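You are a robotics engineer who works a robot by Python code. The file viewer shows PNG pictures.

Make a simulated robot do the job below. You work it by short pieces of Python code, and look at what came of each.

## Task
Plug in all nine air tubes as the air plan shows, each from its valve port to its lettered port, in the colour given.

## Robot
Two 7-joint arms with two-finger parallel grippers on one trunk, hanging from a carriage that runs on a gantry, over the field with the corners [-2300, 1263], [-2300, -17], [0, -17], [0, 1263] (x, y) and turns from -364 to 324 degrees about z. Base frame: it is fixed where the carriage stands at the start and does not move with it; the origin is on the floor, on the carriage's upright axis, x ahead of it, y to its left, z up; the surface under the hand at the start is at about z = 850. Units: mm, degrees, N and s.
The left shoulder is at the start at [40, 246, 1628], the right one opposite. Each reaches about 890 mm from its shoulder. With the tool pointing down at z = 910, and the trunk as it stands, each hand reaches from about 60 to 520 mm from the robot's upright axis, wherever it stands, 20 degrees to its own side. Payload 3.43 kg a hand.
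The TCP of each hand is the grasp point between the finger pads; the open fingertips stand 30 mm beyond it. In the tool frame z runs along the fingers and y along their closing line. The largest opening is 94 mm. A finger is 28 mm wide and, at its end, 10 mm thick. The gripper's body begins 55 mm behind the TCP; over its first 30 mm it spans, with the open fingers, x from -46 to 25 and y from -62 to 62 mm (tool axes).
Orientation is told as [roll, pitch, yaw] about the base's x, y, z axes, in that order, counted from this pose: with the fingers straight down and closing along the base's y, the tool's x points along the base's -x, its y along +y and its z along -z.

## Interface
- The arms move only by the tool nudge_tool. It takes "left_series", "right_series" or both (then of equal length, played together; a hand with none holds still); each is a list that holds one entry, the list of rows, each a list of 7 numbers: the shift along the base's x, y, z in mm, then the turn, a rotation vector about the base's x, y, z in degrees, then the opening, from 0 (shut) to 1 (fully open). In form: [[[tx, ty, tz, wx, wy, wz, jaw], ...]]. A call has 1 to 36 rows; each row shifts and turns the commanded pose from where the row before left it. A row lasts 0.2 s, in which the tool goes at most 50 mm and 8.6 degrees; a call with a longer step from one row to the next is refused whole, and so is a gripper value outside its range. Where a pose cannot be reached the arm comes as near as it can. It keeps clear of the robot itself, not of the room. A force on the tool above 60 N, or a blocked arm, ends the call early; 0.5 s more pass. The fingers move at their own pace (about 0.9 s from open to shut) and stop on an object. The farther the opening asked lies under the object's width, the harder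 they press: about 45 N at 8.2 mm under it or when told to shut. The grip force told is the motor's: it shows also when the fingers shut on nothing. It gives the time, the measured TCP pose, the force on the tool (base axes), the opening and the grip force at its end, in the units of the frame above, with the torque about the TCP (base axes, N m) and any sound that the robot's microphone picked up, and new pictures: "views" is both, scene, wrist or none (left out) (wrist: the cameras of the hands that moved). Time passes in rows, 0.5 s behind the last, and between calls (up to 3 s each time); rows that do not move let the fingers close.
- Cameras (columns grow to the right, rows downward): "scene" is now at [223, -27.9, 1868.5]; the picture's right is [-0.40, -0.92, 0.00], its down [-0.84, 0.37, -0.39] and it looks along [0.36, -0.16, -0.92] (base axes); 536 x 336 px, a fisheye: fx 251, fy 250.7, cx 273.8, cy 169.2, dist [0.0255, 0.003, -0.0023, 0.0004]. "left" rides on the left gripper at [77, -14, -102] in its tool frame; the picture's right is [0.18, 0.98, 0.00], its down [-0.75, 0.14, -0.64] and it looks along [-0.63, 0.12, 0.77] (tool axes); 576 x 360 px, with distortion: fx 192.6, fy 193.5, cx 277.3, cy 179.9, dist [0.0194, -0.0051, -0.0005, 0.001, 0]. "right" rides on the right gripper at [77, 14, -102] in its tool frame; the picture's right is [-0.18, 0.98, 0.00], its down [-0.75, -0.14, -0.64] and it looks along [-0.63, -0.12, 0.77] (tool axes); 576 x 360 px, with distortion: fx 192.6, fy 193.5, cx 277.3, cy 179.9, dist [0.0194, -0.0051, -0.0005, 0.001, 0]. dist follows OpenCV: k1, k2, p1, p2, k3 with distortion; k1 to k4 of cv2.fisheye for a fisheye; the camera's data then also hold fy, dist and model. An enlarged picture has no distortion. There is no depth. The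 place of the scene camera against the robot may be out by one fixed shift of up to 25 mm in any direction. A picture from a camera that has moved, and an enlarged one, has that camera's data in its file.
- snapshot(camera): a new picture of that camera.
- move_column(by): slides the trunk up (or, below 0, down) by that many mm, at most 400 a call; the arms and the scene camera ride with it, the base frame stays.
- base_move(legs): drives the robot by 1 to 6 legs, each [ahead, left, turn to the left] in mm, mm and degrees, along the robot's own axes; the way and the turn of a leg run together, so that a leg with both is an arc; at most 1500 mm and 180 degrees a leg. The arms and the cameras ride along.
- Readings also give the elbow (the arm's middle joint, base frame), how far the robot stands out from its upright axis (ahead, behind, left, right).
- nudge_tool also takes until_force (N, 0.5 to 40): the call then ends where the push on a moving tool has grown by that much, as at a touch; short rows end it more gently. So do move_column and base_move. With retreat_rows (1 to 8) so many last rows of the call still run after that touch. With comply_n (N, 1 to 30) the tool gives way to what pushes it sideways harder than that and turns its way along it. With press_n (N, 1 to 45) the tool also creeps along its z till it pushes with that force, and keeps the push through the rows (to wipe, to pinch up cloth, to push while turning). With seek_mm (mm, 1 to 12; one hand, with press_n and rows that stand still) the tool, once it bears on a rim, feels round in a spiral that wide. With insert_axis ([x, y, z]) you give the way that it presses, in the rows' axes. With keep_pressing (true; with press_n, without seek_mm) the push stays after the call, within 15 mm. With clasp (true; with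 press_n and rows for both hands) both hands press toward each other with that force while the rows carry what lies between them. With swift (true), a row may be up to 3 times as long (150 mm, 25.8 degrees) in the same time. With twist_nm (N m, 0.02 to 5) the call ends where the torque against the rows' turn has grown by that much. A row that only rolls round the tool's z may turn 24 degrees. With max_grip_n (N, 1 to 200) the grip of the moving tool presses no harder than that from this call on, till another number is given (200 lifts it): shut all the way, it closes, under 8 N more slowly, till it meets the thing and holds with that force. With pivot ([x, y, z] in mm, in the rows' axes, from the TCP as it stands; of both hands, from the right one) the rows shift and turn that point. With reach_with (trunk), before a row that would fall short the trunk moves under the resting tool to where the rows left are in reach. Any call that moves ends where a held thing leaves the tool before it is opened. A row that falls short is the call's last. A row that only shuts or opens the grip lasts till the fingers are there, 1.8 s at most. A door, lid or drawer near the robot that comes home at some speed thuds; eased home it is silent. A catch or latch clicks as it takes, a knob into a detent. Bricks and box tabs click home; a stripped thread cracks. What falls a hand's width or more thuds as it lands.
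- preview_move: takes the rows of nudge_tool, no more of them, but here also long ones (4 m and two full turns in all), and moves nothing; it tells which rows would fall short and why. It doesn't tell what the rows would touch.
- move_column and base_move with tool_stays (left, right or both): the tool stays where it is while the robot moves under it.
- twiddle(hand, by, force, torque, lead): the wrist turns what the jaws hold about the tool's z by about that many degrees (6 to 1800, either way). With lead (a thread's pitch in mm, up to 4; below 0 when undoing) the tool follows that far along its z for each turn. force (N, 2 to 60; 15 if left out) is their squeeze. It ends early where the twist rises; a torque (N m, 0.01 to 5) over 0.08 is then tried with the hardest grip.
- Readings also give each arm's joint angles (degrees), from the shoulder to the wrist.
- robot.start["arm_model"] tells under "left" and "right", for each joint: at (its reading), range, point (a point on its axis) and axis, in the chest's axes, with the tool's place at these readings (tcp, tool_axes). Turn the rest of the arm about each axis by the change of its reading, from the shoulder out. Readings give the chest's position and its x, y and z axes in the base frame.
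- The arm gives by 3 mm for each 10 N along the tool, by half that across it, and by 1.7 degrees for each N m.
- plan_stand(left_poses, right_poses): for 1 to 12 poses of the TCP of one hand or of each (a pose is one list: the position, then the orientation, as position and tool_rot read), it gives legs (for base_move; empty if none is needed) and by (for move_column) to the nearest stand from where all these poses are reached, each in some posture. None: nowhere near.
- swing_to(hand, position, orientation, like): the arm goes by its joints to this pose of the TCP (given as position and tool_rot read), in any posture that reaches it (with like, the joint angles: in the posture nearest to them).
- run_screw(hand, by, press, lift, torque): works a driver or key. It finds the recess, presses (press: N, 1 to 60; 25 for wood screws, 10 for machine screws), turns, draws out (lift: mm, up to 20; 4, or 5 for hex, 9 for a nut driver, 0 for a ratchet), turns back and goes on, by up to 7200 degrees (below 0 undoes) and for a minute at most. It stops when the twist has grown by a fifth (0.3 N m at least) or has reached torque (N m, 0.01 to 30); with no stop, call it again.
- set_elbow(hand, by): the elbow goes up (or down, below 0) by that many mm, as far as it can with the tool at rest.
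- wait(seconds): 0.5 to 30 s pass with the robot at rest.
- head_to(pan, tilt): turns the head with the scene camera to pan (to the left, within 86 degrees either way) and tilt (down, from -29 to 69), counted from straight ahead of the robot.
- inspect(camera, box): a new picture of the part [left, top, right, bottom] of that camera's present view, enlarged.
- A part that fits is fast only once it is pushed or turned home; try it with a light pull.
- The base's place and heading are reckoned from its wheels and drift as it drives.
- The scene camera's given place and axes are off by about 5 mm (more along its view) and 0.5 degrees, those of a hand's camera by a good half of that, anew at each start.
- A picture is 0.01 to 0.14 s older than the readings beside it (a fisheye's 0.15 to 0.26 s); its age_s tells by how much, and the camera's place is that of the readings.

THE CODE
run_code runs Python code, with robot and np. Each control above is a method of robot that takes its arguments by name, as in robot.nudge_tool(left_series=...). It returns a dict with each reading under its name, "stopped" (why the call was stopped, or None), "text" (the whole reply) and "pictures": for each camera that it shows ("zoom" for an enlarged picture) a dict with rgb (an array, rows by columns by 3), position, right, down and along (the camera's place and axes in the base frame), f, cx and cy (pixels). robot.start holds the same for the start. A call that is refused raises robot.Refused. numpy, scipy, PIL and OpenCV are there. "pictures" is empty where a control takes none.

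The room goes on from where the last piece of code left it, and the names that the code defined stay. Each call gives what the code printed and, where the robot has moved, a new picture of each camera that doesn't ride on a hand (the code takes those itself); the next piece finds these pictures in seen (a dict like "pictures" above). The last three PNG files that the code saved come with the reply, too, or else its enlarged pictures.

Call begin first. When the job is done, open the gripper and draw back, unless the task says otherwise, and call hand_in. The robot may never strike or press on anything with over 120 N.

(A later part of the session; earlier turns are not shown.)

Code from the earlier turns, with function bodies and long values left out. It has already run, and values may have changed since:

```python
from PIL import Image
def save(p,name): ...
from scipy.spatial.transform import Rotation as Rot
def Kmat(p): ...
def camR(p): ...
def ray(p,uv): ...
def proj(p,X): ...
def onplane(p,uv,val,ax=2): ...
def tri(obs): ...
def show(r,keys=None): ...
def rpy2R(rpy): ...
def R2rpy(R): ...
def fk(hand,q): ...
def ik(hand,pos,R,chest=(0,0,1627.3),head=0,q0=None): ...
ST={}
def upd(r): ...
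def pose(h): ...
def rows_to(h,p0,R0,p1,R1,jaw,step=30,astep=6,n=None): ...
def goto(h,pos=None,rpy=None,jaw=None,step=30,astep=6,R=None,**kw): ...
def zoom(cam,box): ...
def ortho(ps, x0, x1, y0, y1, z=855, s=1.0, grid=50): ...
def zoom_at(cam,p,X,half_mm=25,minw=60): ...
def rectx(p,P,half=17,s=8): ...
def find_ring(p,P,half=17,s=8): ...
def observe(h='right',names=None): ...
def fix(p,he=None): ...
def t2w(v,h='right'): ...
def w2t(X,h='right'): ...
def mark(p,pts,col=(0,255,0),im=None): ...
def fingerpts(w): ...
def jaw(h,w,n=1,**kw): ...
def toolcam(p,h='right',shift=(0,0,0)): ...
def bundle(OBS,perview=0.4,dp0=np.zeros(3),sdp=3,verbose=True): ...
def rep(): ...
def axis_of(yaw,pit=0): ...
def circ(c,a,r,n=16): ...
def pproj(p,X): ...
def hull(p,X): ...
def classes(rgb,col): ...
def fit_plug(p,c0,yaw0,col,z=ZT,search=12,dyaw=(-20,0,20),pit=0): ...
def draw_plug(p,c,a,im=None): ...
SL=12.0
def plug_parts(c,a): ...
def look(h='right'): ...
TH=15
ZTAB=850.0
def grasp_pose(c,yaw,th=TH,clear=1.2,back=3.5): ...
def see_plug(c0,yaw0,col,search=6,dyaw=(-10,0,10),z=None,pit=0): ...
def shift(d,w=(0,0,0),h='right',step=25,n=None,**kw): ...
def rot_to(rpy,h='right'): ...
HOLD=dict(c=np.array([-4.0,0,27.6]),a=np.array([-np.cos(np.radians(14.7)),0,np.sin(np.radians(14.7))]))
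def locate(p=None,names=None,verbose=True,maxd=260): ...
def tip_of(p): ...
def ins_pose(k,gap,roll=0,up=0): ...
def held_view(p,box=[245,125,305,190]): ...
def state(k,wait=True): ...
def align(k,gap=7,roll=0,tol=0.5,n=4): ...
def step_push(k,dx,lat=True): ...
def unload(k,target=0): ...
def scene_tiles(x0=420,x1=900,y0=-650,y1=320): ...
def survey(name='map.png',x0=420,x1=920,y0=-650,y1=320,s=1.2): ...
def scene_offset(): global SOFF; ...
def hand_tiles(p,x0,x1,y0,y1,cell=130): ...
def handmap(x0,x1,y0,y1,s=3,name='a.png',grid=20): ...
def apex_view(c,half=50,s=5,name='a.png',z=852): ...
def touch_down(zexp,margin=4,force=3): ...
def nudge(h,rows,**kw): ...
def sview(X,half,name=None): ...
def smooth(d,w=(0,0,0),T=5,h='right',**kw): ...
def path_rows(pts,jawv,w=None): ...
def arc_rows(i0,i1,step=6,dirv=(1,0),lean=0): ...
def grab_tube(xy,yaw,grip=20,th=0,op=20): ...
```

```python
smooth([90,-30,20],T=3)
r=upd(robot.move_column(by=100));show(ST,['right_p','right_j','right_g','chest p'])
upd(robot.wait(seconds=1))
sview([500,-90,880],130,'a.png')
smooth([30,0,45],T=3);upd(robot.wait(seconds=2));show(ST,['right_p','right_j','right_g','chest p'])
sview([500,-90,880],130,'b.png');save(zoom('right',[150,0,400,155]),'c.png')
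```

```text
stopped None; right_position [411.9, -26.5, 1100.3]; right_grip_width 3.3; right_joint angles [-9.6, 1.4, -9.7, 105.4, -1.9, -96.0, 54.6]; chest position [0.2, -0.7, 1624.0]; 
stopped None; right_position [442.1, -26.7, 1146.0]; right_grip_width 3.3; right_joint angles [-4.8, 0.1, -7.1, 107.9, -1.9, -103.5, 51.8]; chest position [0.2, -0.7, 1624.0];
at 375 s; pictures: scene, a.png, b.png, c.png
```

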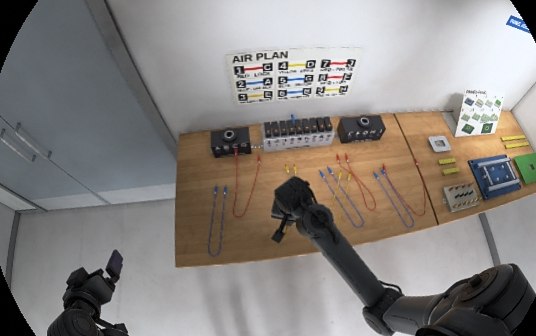

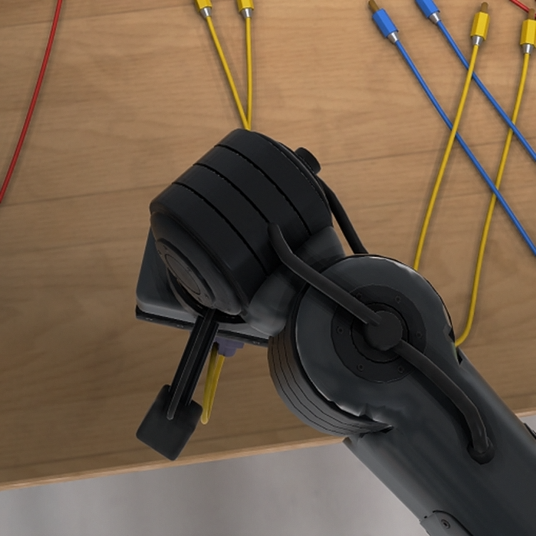

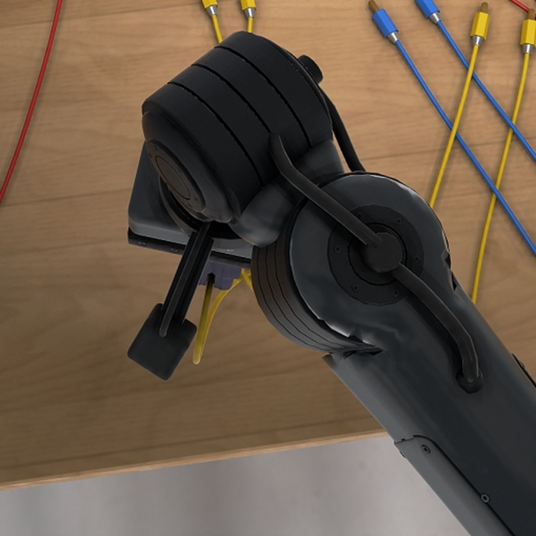

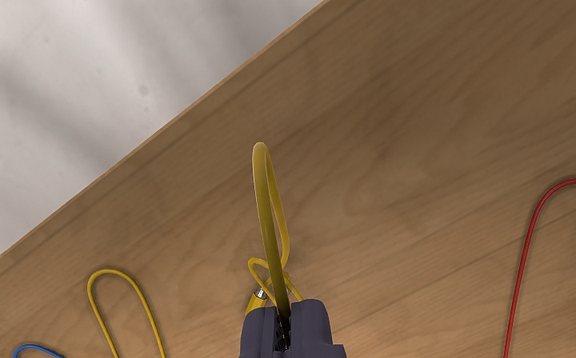

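```python
show(ST,['left'])
r=goto('left',[380,300,1130],[0,-25,-60]);show(ST,['left'])
def lview(X,half,name=None):
    p=robot.snapshot(camera='left')['pictures']['left'];z=zoom_at('left',p,X,half)
    if z is None: z=p
    if name: save(z,name)
    return z
save(robot.snapshot(camera='left')['pictures']['left'],'a.png');lview([500,-80,900],90,'b.png')
```

```text
stopped None; left_position [290.3, 418.6, 1395.5]; left_tool_rot [0.1, -44.2, 23.0]; left_contact_force [-0.9, 0.5, 0.3]; left_grip_width 94.0; left_elbow [-52.5, 226.6, 1284.7]; left_joint angles [-5.6, -3.6, 4.0, 144.1, 9.0, -94.3, -14.2]; 
  >> ["left hand out of reach, approached as far as the arm can: row 2 (row 2: the arm would meet the robot's body; s"]
stopped None; left_position [297.4, 409.8, 1374.1]; left_tool_rot [1.2, -42.7, 15.5]; left_contact_force [-0.2, -1.2, -0.4]; left_grip_width 94.0; left_elbow [-37.4, 181.7, 1290.5]; left_joint angles [-5.8, -11.4, 6.0, 141.7, 11.2, -93.3, -29.1];
at 375 s; pictures: scene, a.png, b.png
```

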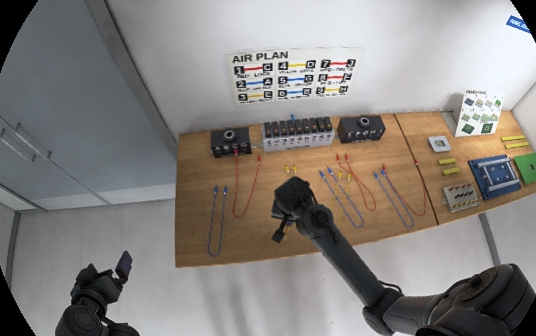

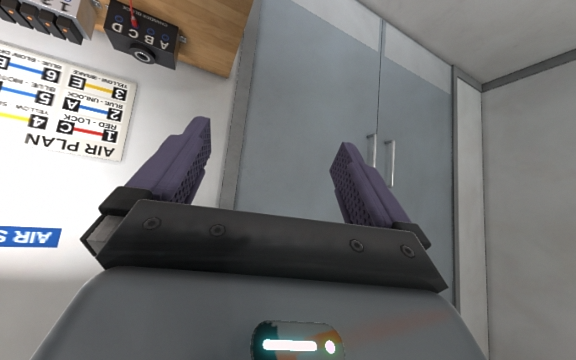

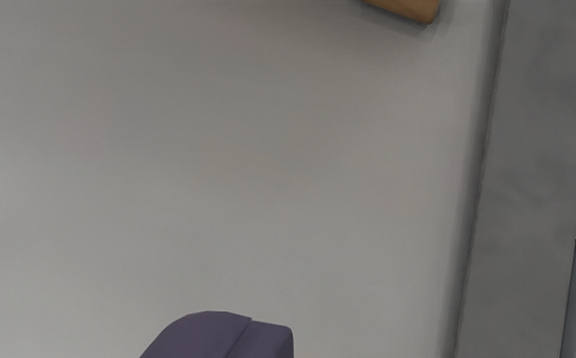

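```python
r=goto('left',[340,420,1120],[0,-15,15]);show(ST,['left_p','left_j'])
r=goto('left',[380,310,1080],[0,-15,-62]);show(ST,['left_p','left_t','left_j'])
save(robot.snapshot(camera='left')['pictures']['left'],'a.png');lview([500,-80,900],90,'b.png')
```

```text
stopped None; left_position [336.9, 420.4, 1120.9]; left_joint angles [-0.7, -4.3, 3.8, 98.9, 10.6, -83.1, -22.8]; 
stopped None; left_position [382.5, 309.7, 1080.8]; left_tool_rot [0.1, -15.1, -62.1]; left_joint angles [12.0, -9.0, 12.8, 76.3, -59.0, -85.4, -36.8];
at 381 s; pictures: scene, a.png, b.png
```

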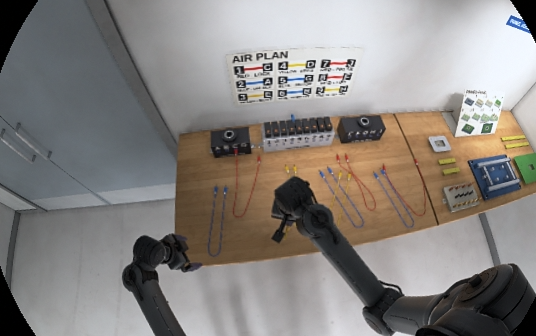

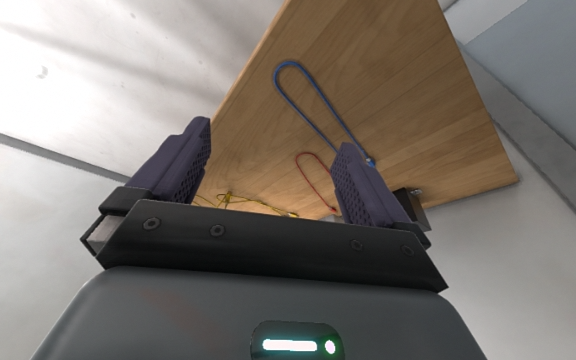

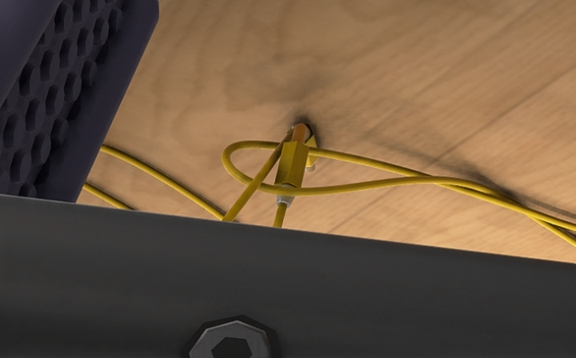

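```python
r=goto('left',[400,280,1020],[0,-42,-68]);show(ST,['left_p','left_t','left_j'])
def lview(X,half,name=None):
    p=robot.snapshot(camera='left')['pictures']['left'];z=zoom_at('left',p,X,half)
    if z is None: z=p
    if name: Image.fromarray(z['rgb'][::-1,::-1]).save(name)
    return z
lview([500,-80,960],190,'a.png');lview([490,-80,890],70,'b.png')
```

```text
stopped None; left_position [401.2, 280.5, 1022.1]; left_tool_rot [-0.1, -42.5, -67.8]; left_joint angles [22.8, -5.9, 28.9, 42.2, -64.5, -64.8, -54.9];
at 383 s; pictures: scene, a.png, b.png
```

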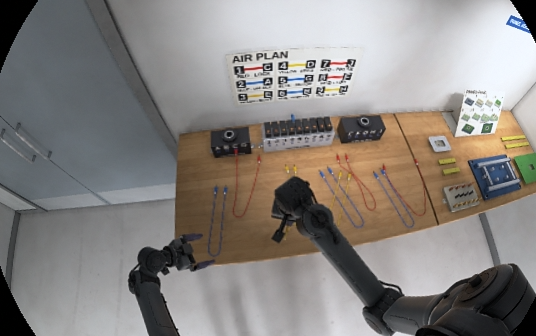

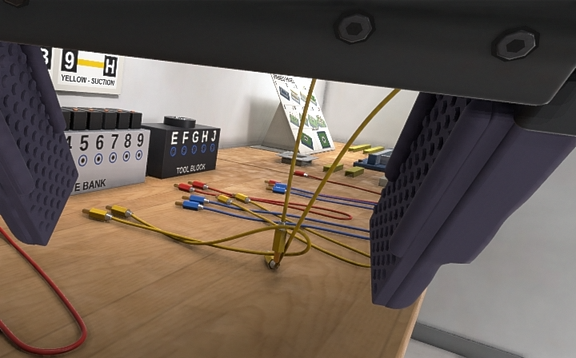

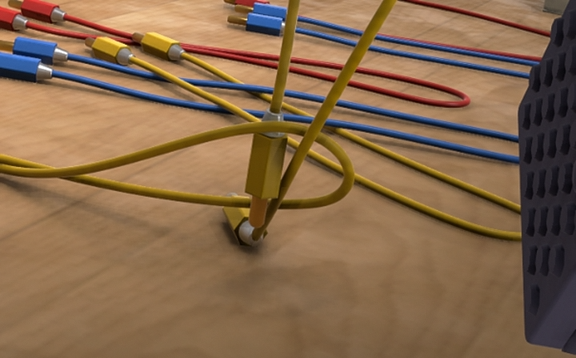

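```python
w=Rot.from_matrix(rpy2R([0,-22,-20])@pose('right')[1].T).as_rotvec(degrees=True)
smooth([10,-15,5],w,T=3);smooth([0,-10,35],T=3);upd(robot.wait(seconds=3));show(ST,['right_p','right_j','right_g'])
lview([500,-80,960],190,'a.png');lview([490,-80,900],80,'b.png')
```

```text
stopped None; right_position [452.0, -51.1, 1185.1]; right_grip_width 3.3; right_joint angles [-2.8, 26.0, -28.5, 119.0, 0.6, -97.7, 75.3];
at 393 s; pictures: scene, a.png, b.png
```

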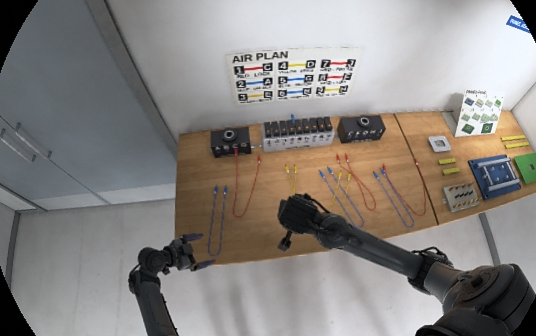

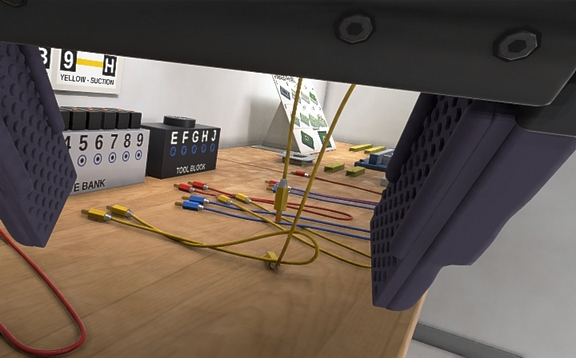

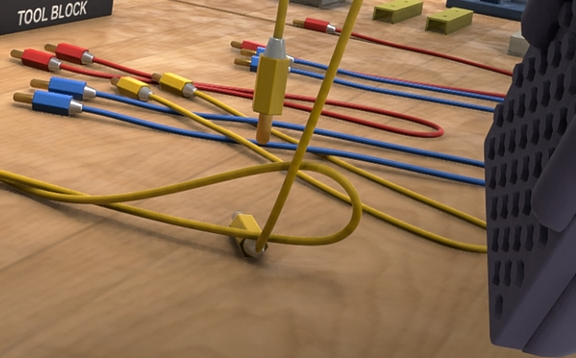

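```python
smooth([0,90,0],T=4);upd(robot.wait(seconds=1));lview([480,-50,900],90,'a.png')
w=Rot.from_matrix(rpy2R([0,-42,-5])@pose('right')[1].T).as_rotvec(degrees=True)
smooth([50,-10,85],w,T=5);upd(robot.wait(seconds=4));show(ST,['right_p','right_j','right_g'])
zl=lview([490,0,920],110,'b.png')
survey('c.png',x0=330,x1=880,y0=-450,y1=300,s=1.0)
```

```text
stopped None; right_position [501.0, 28.1, 1270.1]; right_grip_width 3.3; right_joint angles [25.1, 35.2, -54.6, 119.1, -8.6, -98.4, 90.6];
at 410 s; pictures: scene, a.png, b.png, c.png
```

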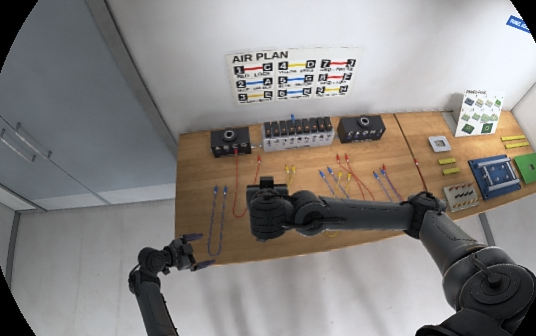

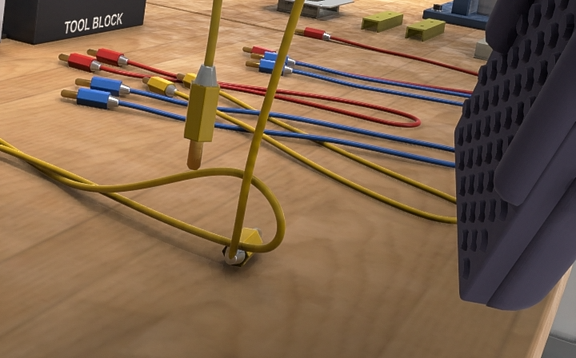

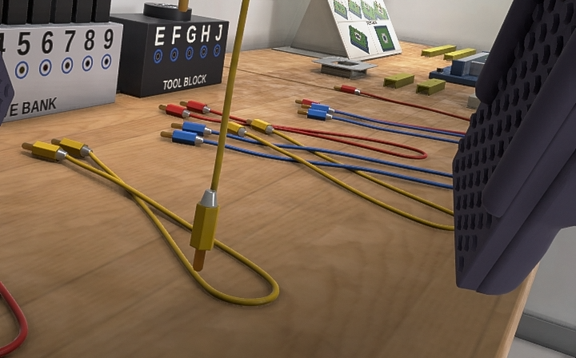

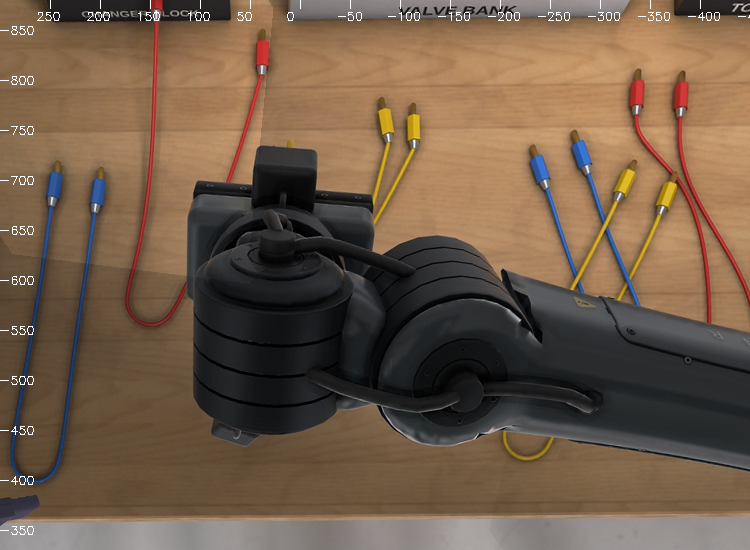

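```python
r=goto('left',[380,330,1080],[0,-58,-68]);show(ST,['left_p','left_t','left_j'])
upd(robot.wait(seconds=3))
zl=lview([520,20,1050],260);save(zl,'a.png')
save(look(),'b.png')
```

```text
stopped None; left_position [380.8, 331.1, 1080.6]; left_tool_rot [0.6, -57.8, -68.6]; left_joint angles [33.9, -5.0, 72.7, 30.8, -83.6, -93.0, -58.4];
at 419 s; pictures: scene, a.png, b.png
```

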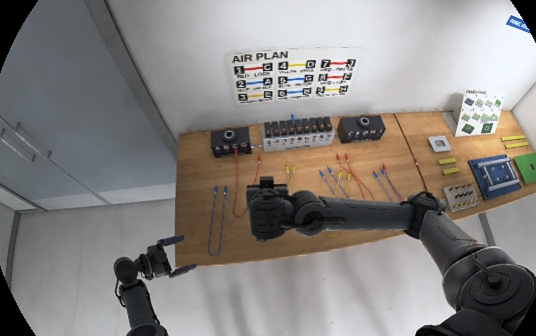

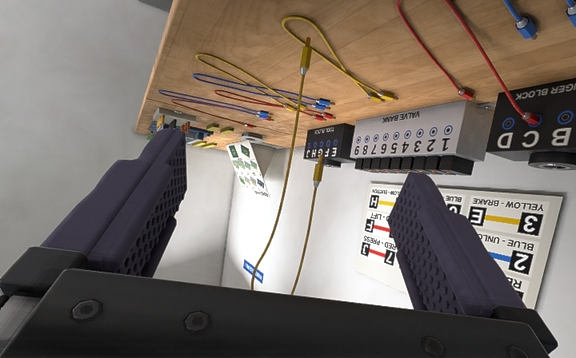

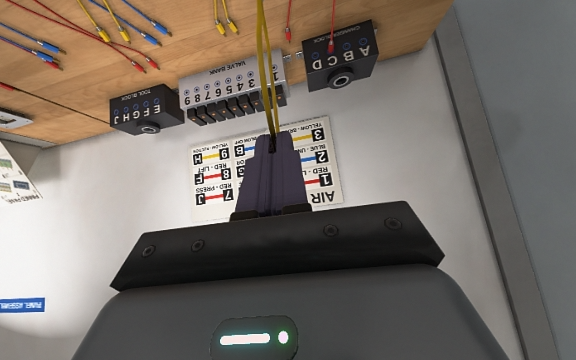

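```python
print(onplane(zl,[(308,38),(319,155)],24,1))
r=goto('left',[300,440,1150],[0,-30,0]);show(ST,['left_p','left_t','left_j'])
P0,R0_=pose('right')
print(robot.preview_move(right_series=[rows_to('right',P0,R0_,[600,-620,1275],rpy2R([0,-42,0]),0)])['text'][-600:])
for cz in (1624,1560,1500): print(cz,ik('right',[770,-640,1255],rpy2R([0,-42,0]),(0,0,cz),23,[30,30,70,60,0,-70,20])[:2])
Image.fromarray(np.zeros((8,8,3),np.uint8)).save('a.png')
```

```text
[[ 515.05   24.    864.75]
 [ 559.22   24.   1008.99]]
  >> ["left hand out of reach, approached as far as the arm can: row 3 (row 3: the arm would meet the robot's body; s"]
stopped None; left_position [364.3, 351.2, 1091.9]; left_tool_rot [-4.3, -52.4, -51.5]; left_joint angles [38.6, -19.1, 94.3, 58.3, -82.4, -108.2, -61.3]; 
every row is in reach
1624 (array([ 49.99,  52.45,  73.3 ,  10.34,  -0.4 , -48.43, -61.66]), np.float64(1.2774564027814912))
1560 (array([ 42.08,  49.58,  61.72,  29.21, -26.35, -58.56, -26.52]), np.float64(0.00585162366145325))
1500 (array([ 44.75,  49.23,  60.76,  37.23, -30.3 , -66.96, -21.16]), np.float64(0.0033897060423694622))
at 422 s; pictures: scene, a.png
```

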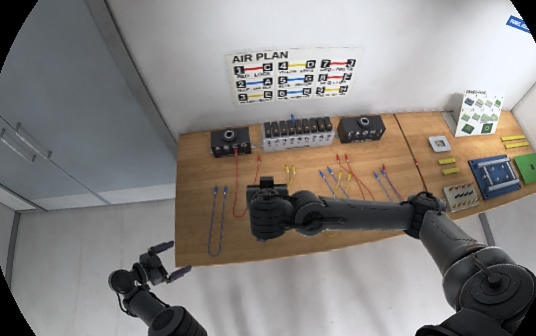

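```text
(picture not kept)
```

```python
def rel2w(v):
    hd=ST['robot x, y, heading'][2];return Rot.from_euler('z',hd,degrees=True).apply(v)+np.array(ST['chest position'])
def tuck_left():
    q=[0,3,0,120,0,-80,0];P,R,_=fk('left',q);hd=ST['robot x, y, heading'][2]
    Rz=Rot.from_euler('z',hd,degrees=True).as_matrix()
    r=upd(robot.swing_to(hand='left',position=list(map(float,rel2w(P))),orientation=list(map(float,R2rpy(Rz@R))),like=q));show(ST,['left_p','left_t','left_j'])
tuck_left()
smooth([0,0,14],T=1.6)
P0,R0_=pose('right');w=Rot.from_matrix(rpy2R([0,-42,0])@R0_.T).as_rotvec(degrees=True)
smooth([60,-330,0],w,T=7.2);smooth([40,-330,0],T=7.2);show(ST,['right_p','right_j','right_g'])
r=upd(robot.move_column(by=-90,tool_stays='right'));show(ST,['right_p','right_j','right_g','chest p'])
r=upd(robot.head_to(pan=-60,tilt=52))
sview([620,-620,980],230,'a.png')
```

```text
stopped None; left_position [378.3, 445.2, 1294.0]; left_tool_rot [3.9, -39.8, 20.5]; left_joint angles [0.1, 3.2, -0.5, 120.1, 1.1, -80.3, -0.5]; 
stopped None; right_position [602.6, -631.5, 1282.8]; right_grip_width 3.3; right_joint angles [-21.4, 48.9, 61.0, 69.9, -63.6, -23.0, 44.8]; 
stopped None; right_position [602.3, -631.4, 1282.9]; right_grip_width 3.3; right_joint angles [-23.1, 54.8, 68.8, 74.8, -75.2, -25.2, 55.3]; chest position [-0.4, -0.5, 1535.0];
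at 450 s; pictures: scene, a.png
```

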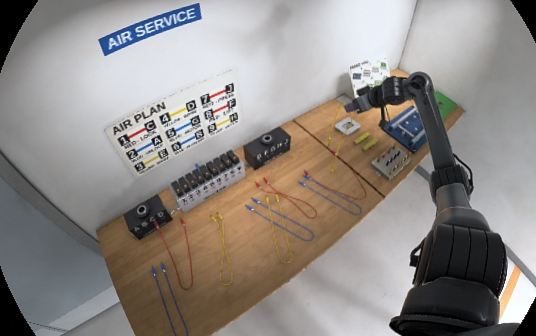

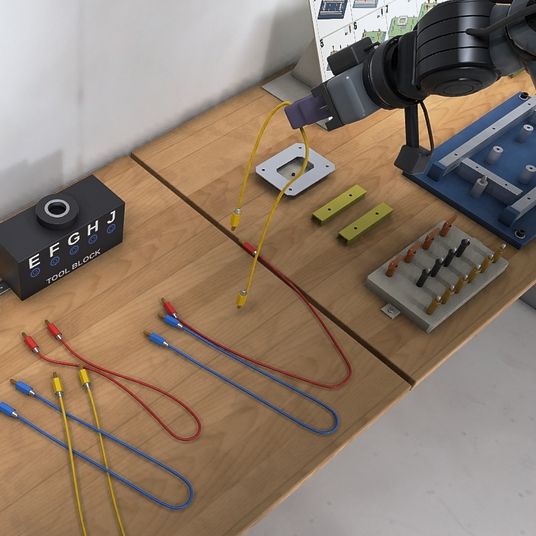

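```python
r=upd(robot.move_column(by=-50,tool_stays='right'))
P0,R0_=pose('right');smooth(np.array([772,-655,1272])-P0,T=6);show(ST,['right_p','right_j','right_g','chest p'])
upd(robot.wait(seconds=12));smooth([0,0,-13],T=2)
nudge('right',arc_rows(0,3,step=3));upd(robot.wait(seconds=1))
sview([720,-650,930],150,'a.png')
smooth([-5,0,-72],[0,20,0],T=5);show(ST,['right_p','right_j','right_g','chest p']);upd(robot.wait(seconds=3))
sview([720,-650,930],150,'b.png')
```

```text
stopped None; right_position [771.9, -655.7, 1270.9]; right_grip_width 3.3; right_joint angles [-61.0, 105.7, 21.3, 35.7, -18.0, 34.8, 108.6]; chest position [-1.6, -0.0, 1484.4]; 
stopped None; right_position [693.2, -654.6, 1155.1]; right_grip_width 3.3; right_joint angles [38.3, 60.2, 44.3, 20.3, -46.7, -64.0, 0.2]; chest position [-1.2, -0.2, 1484.2];
at 493 s; pictures: scene, a.png, b.png
```

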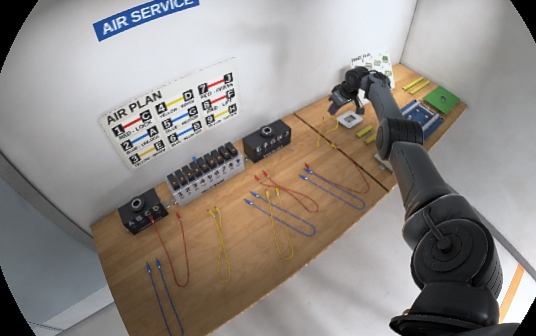

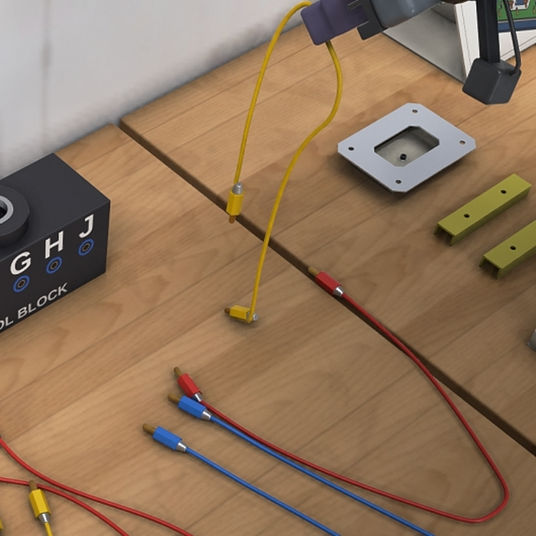

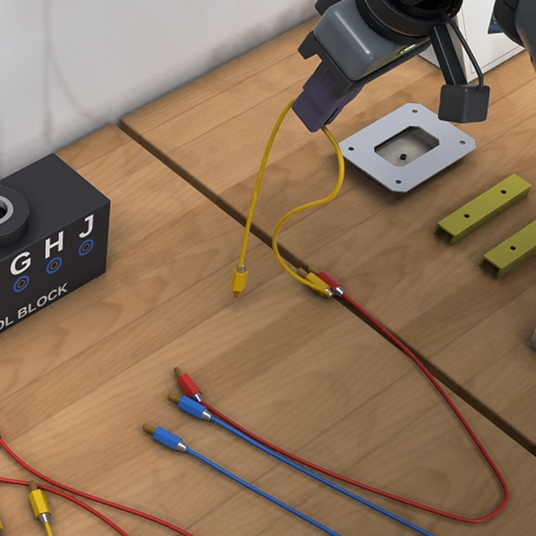

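```python
smooth([-10,70,75],T=5);upd(robot.wait(seconds=2));show(ST,['right_p','right_j','right_g'])
sview([720,-650,930],150,'a.png')
```

```text
stopped None; right_position [682.8, -583.8, 1231.0]; right_grip_width 3.3; right_joint angles [41.5, 44.9, 65.6, 51.2, -74.0, -96.0, 21.5];
at 501 s; pictures: scene, a.png
```

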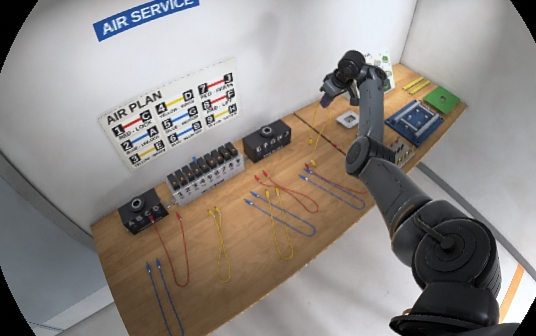

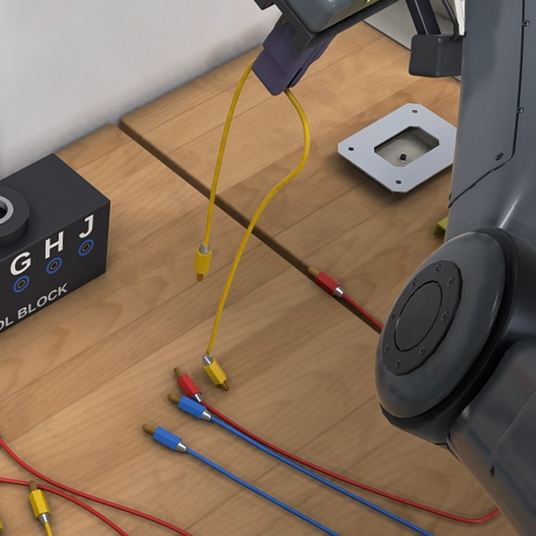

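```python
smooth([20,-15,22],T=3);show(ST,['right_p','right_j'])
P0,R0_=pose('right');smooth(np.array([760,-612,1252])-P0,T=4);upd(robot.wait(seconds=10));show(ST,['right_p','right_j'])
sview([720,-620,930],130,'a.png')
smooth([0,0,-10],T=1.6)
nudge('right',arc_rows(0,3,step=3));upd(robot.wait(seconds=1));show(ST,['right_p','right_j'])
sview([720,-620,930],130,'b.png')
```

```text
stopped None; right_position [702.7, -600.3, 1250.7]; right_joint angles [43.9, 49.6, 58.0, 45.0, -62.5, -91.3, 13.8]; 
stopped None; right_position [760.2, -612.1, 1253.1]; right_joint angles [59.2, 56.9, 33.8, 22.3, -33.3, -76.9, -7.5]; 
stopped None; right_position [685.2, -612.1, 1210.2]; right_joint angles [36.1, 50.4, 60.2, 44.0, -65.6, -84.7, 16.1];
at 528 s; pictures: scene, a.png, b.png
```

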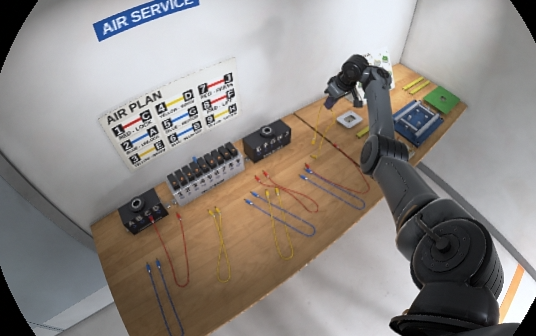

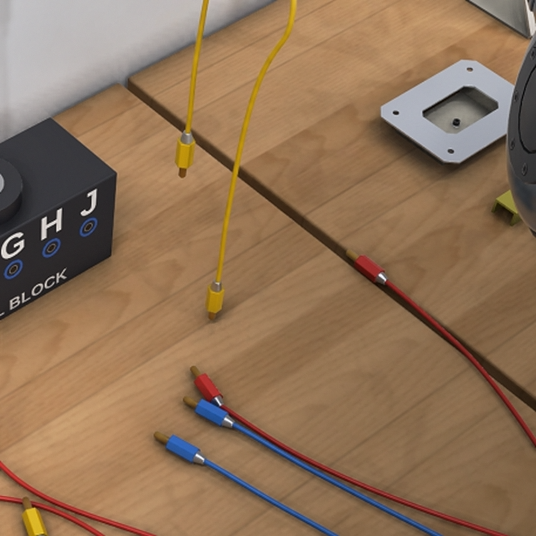

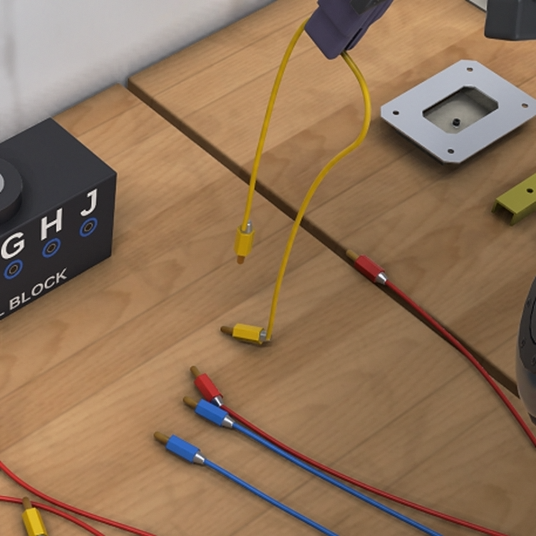

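```python
smooth([-30,0,-68],T=5);upd(robot.wait(seconds=2));show(ST,['right_p','right_j'])
sview([700,-620,900],130,'a.png')
nudge('right',arc_rows(0,4,step=4));upd(robot.wait(seconds=1));show(ST,['right_p','right_j'])
sview([680,-620,900],150,'b.png')
```

```text
stopped None; right_position [655.9, -611.5, 1143.6]; right_joint angles [24.3, 46.1, 64.7, 48.5, -65.7, -77.5, 15.9]; 
stopped None; right_position [554.3, -611.7, 1097.9]; right_joint angles [23.3, 29.6, 90.4, 70.0, -70.6, -93.3, 0.9];
at 546 s; pictures: scene, a.png, b.png
```

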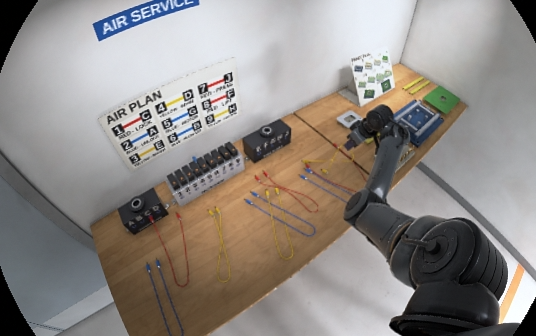

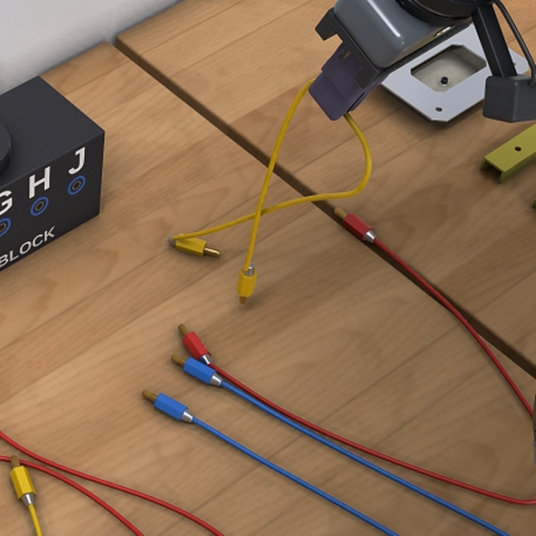

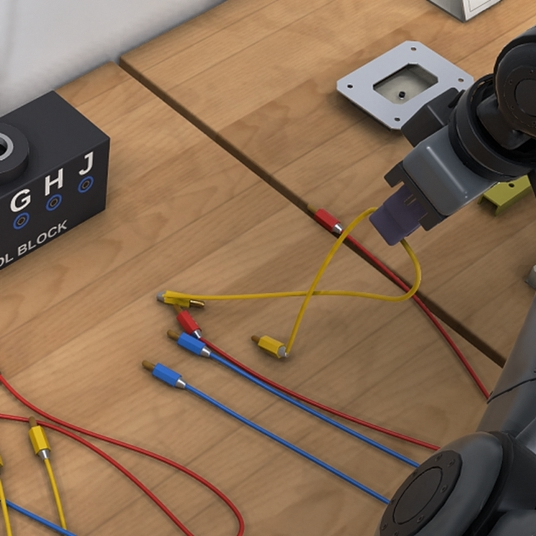

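```python
smooth([-75,-15,-60],T=3);show(ST,['right_p','right_j'])
sview([620,-620,880],170,'a.png')
smooth([-65,-20,-90],[0,10,0],T=4);show(ST,['right_p','right_j'])
upd(robot.wait(seconds=1))
sview([580,-620,860],190,'b.png')
```

```text
stopped None; right_position [479.9, -626.0, 1035.8]; right_joint angles [15.2, 24.5, 99.4, 72.4, -68.0, -87.5, -9.2]; 
stopped None; right_position [414.0, -646.2, 946.7]; right_joint angles [-1.3, 24.7, 90.1, 61.3, -54.9, -75.1, -12.9];
at 555 s; pictures: scene, a.png, b.png
```

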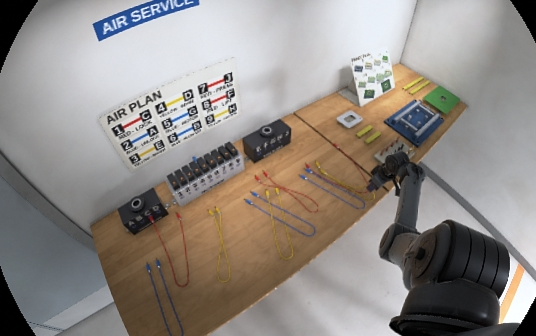

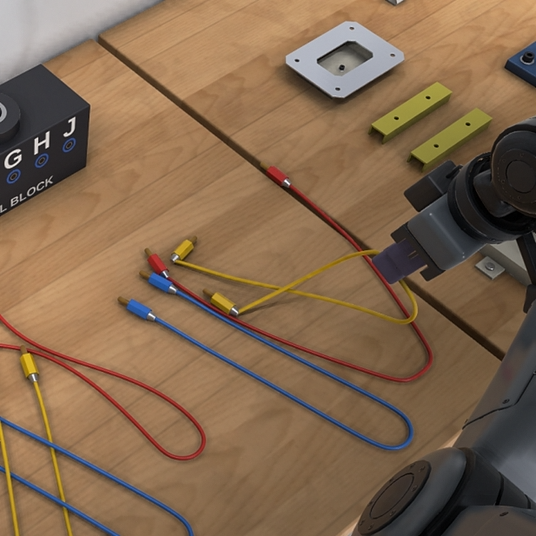

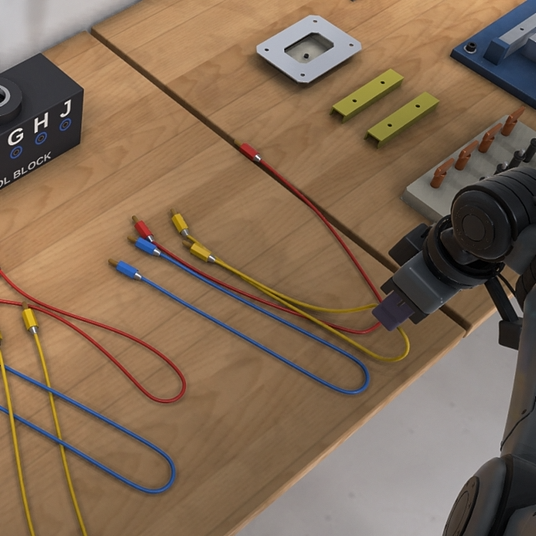

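```python
smooth([5,-50,-5],T=2.4);smooth([10,35,-48],T=3);show(ST,['right_p','right_c'])
r=jaw('right',16,max_grip_n=200);upd(robot.wait(seconds=1))
shift([0,0,70],step=15)
r=goto('right',[520,-480,1000],[0,-15,0]);r=goto('right',[620,-120,990],[0,-15,0]);show(ST,['right_p','right_j'])
survey('a.png',x0=330,x1=920,y0=-850,y1=-200,s=1.4)
```

```text
stopped None; right_position [429.4, -660.8, 895.2]; right_contact_force [0.0, 0.6, 0.5]; 
stopped None; right_position [622.1, -119.0, 990.5]; right_joint angles [9.8, 8.4, 9.1, 87.0, -24.6, -82.6, 38.2];
at 573 s; pictures: scene, a.png
```

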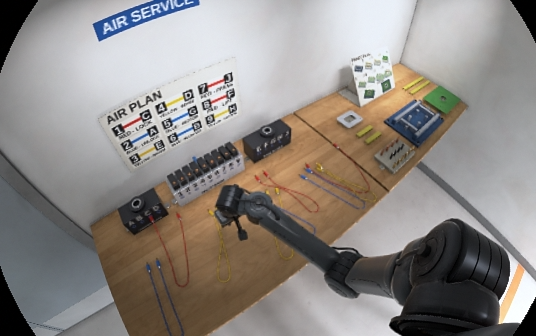

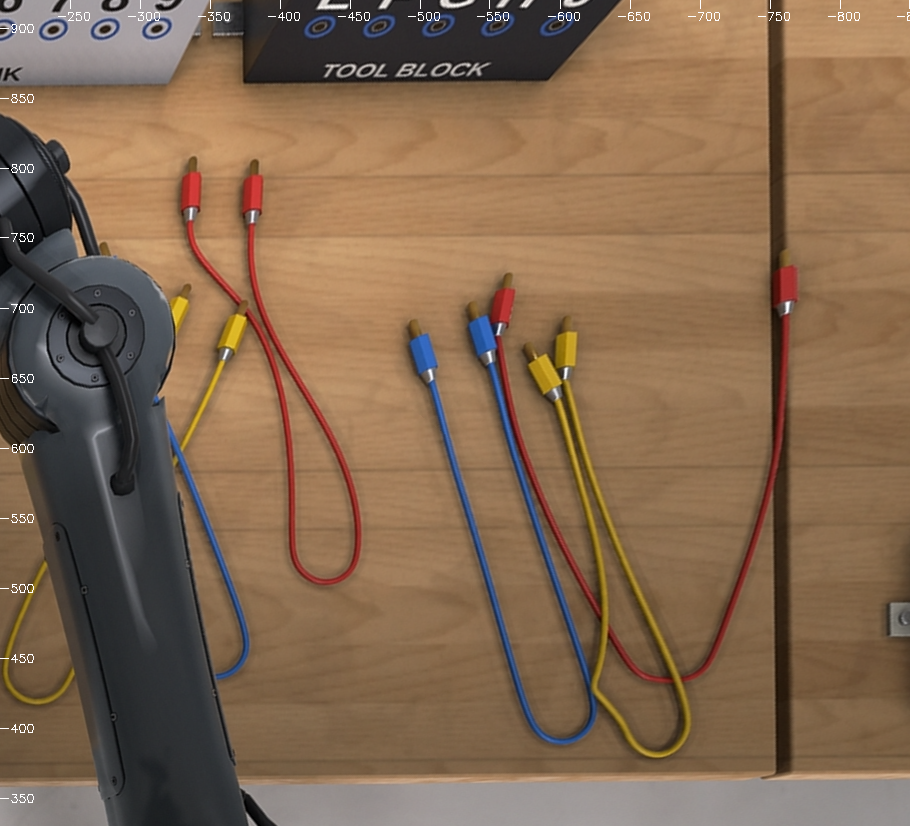

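```python
r=goto('right',[680,-90,990],[0,-5,0],jaw=1.0);handmap(560,800,-170,-20,s=3.2,name='a.png')
r=goto('right',[770,-40,980],[0,-20,0]);show(ST,['right_p','right_j'])
r=upd(robot.base_move(legs=[[0,0,39]],tool_stays='right'));show(ST,['right_p','right_j','robot','left_p']);print(r['text'][-60:])
r=upd(robot.move_column(by=-110,tool_stays='right'));show(ST,['right_p','right_j','chest p'])
r=upd(robot.head_to(pan=-66,tilt=50))
p,x=locate();save(p,'b.png')
```

```text
stopped None; right_position [768.3, -43.0, 980.6]; right_joint angles [41.3, 10.3, -8.3, 39.5, -10.5, -61.3, 34.7]; 
stopped None; left_position [21.6, 583.5, 1154.3]; right_position [768.8, -52.7, 980.7]; right_joint angles [-0.6, 18.9, 52.5, 79.5, -29.9, -71.9, 40.0]; robot x, y, heading [-1.8, -3.0, 61.1]; 
 -0.0001], [0.0, 0.0001, 1.0]]
head pan, tilt: [-60.0, 52.0]
stopped None; right_position [766.7, -51.7, 982.1]; right_joint angles [9.9, 15.1, 63.6, 93.0, -39.4, -91.1, 35.9]; chest position [0.3, -0.4, 1377.4]; 
rings [('1', np.float64(8.35), 1.0), ('2', np.float64(8.34), 1.0), ('3', np.float64(8.34), 1.0)] corr [-0.73 -0.05  1.71 -0.03 -0.04  0.  ]
at 585 s; pictures: scene, a.png, b.png
```

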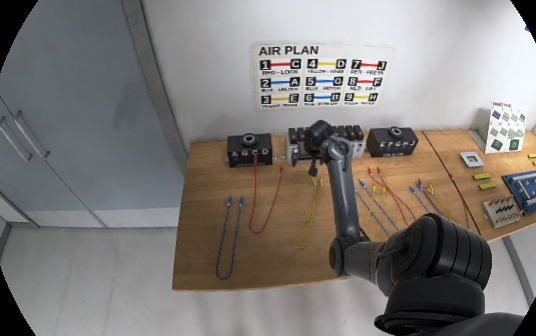

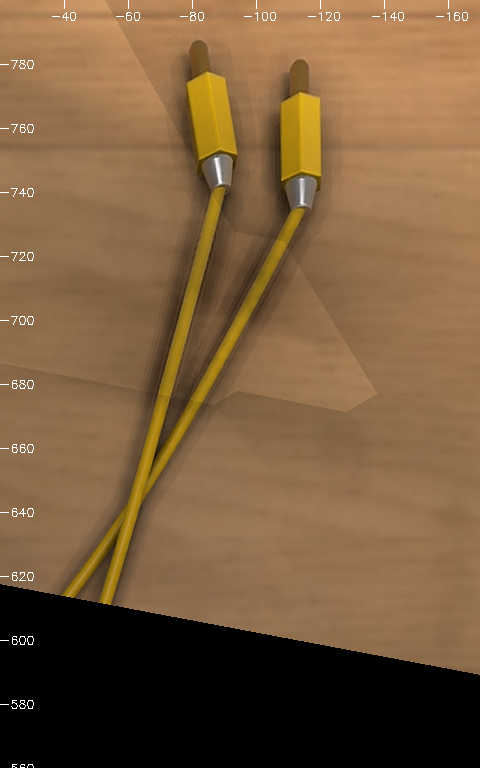

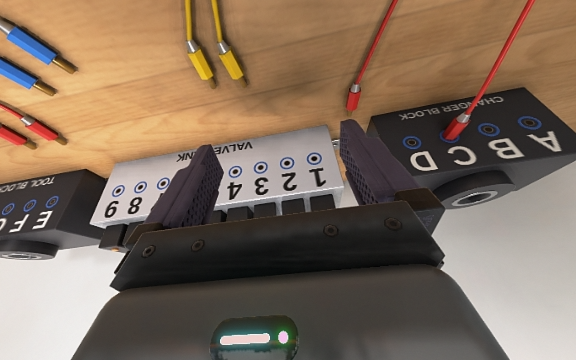

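```python
def hover(c0,yaw0,col,th=TH,op=26,hz=40,search=12,dyaw=(-20,0,20),name='a.png'):
    P,rp=grasp_pose(c0,yaw0,th,clear=0)
    goto('right',P+[0,0,hz],rp,jaw=op/94,step=20);upd(robot.wait(seconds=0.5))
    c,yw,q,p,im=see_plug(c0,yaw0,col,search=search,dyaw=dyaw)
    if name: Image.fromarray(im).save(name)
    return c,yw,q,p
def pick(c,yw,col,th=TH,op=26,back=3.5,name='a.png',close=True,dy=0):
    global HOLD
    off=dy*np.array([-np.sin(np.radians(yw)),np.cos(np.radians(yw)),0])
    P,rp=grasp_pose(c,yw,th,clear=0,back=back)
    goto('right',P+off+[0,0,24],rp,jaw=op/94,step=12);upd(robot.wait(seconds=0.5))
    c2,yw2,q,p,im=see_plug(c,yw,col,search=0,dyaw=(0,))
    if q>0.3 and np.linalg.norm(c2-c)<6 and abs(yw2-yw)<10: c,yw=c2,yw2
    else: print('!! poor fit, keeping earlier estimate')
    P,rp=grasp_pose(c,yw,th,clear=0,back=back);d=P+off-p['tcp']
    shift([d[0],d[1],0],rot_to(rp));shift([0,0,d[2]+6],step=6,until_force=5)
    if ST['stopped']: print('!! touched early',ST['right_position'],ST['right_contact_force']);save(zoom('right',[215,110,335,205]),name);return False
    c2,yw2,q,p,im=see_plug(c,yw,col,search=0,dyaw=(0,))
    if q>0.3 and np.linalg.norm(c2-c)<6: c=c2
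    P,rp=grasp_pose(c,yw,th,clear=0,back=back);d=P+off-p['tcp']
    if np.hypot(d[0],d[1])>1.0: shift([d[0],d[1],0])
    r=shift([0,0,-11],step=0.7,until_force=3)
    p=look();print('touch z',p['tcp'][2]-P[2],ST['right_position'][2]-P[2],ST['right_contact_force'])
    if not r['stopped'] or min(p['tcp'][2],ST['right_position'][2])-P[2]>2.5:
        print('!! odd touch');save(zoom('right',[215,110,335,205]),name);return False
    R=rpy2R(ST['right_tool_rot']);low=min((R@np.array([x_,0,30]))[2] for x_ in(-14,14))
    dz=(ZTAB-low+0.2)-p['tcp'][2]
    zz=fix(zoom_at('right',p,c,32));zz['position']=zz['position']+[0,0,dz]
    c2,yw2,q=fit_plug(zz,c,yw,col,search=0,dyaw=(0,))
    ct=(c2-(p['tcp']+[0,0,dz]))@R;a=axis_of(yw2)@R;print('in tool',ct,a,'q %.2f'%q)
    tha=np.arctan2(a[2],-a[0])
    HOLD=dict(c=np.array([ct[0],0.4,ct[2]]),a=np.array([-np.cos(tha),0,np.sin(tha)]))
    im1=draw_plug(zz,c2,axis_of(yw2))
    if close:
        if abs(ct[1])>1.5 and dy==0: shift(R@np.array([0,ct[1],0])*[1,1,0])
        r=jaw('right',0,max_grip_n=200);shift([0,0,12],step=4);print('width',ST['right_grip_width'],ST['right_finger_force'])
        im2,_=held_view(look());Image.fromarray(np.hstack([im1,im2])).save(name)
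    else: Image.fromarray(im1).save(name)
    return True
c,yw,q,p=hover([832,37],0,'r',hz=45)
```

```text
Traceback (most recent call last):
  File "code71", line 41, in <module>
    c,yw,q,p=hover([832,37],0,'r',hz=45)
             ~~~~~^^^^^^^^^^^^^^^^^^^^^^
  File "code71", line 3, in hover
    P,rp=grasp_pose(c0,yaw0,th,clear=0)
         ~~~~~~~~~~^^^^^^^^^^^^^^^^^^^^
  File "code19", line 15, in grasp_pose
    P=np.array(c,float)+s*a;P[2]=ZTAB+clear+30*np.cos(t)+14*np.sin(t)
      ~~~~~~~~~~~~~~~~~^~~~
ValueError: operands could not be broadcast together with shapes (2,) (3,)
at 585 s; pictures: none, as the robot has not moved
```

```python
def grasp_pose(c,yaw,th=TH,clear=0,back=3.5):
    t=np.radians(th);a=axis_of(yaw)
    s=SL-back-(30*np.sin(t)+14*np.cos(t))
    P=np.array([c[0],c[1],0.])+s*a;P[2]=ZTAB+clear+30*np.cos(t)+14*np.sin(t)
    return P,[0,-th,yaw]
c,yw,q,p=hover([832,37],0,'r',hz=45,name='b.png')
if q>0.5 and abs(yw)<12: pick(c,yw,'r')
```

```text
plug [829.77  37.55 856.3 ] yaw -2.1 q 0.77 tcp [822.61  37.75 926.54] [821.5, 37.4, 927.0]
plug [830.19  37.28 856.3 ] yaw -2.0 q 0.63 tcp [816.19  37.98 906.94] [815.1, 38.5, 906.4]
plug [828.2   36.99 856.3 ] yaw -2.2 q 0.43 tcp [815.85  35.67 887.64] [817.2, 34.6, 887.0]
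  >> ['stopped in row 11']
touch z 0.13982966297817256 0.698758579892683 [-1.4, 1.1, 0.3]
in tool [-4.84 -0.91 28.73] [-0.97  0.    0.26] q 0.44
width 10.9 45.0
at 595 s; pictures: scene, b.png, a.png
```

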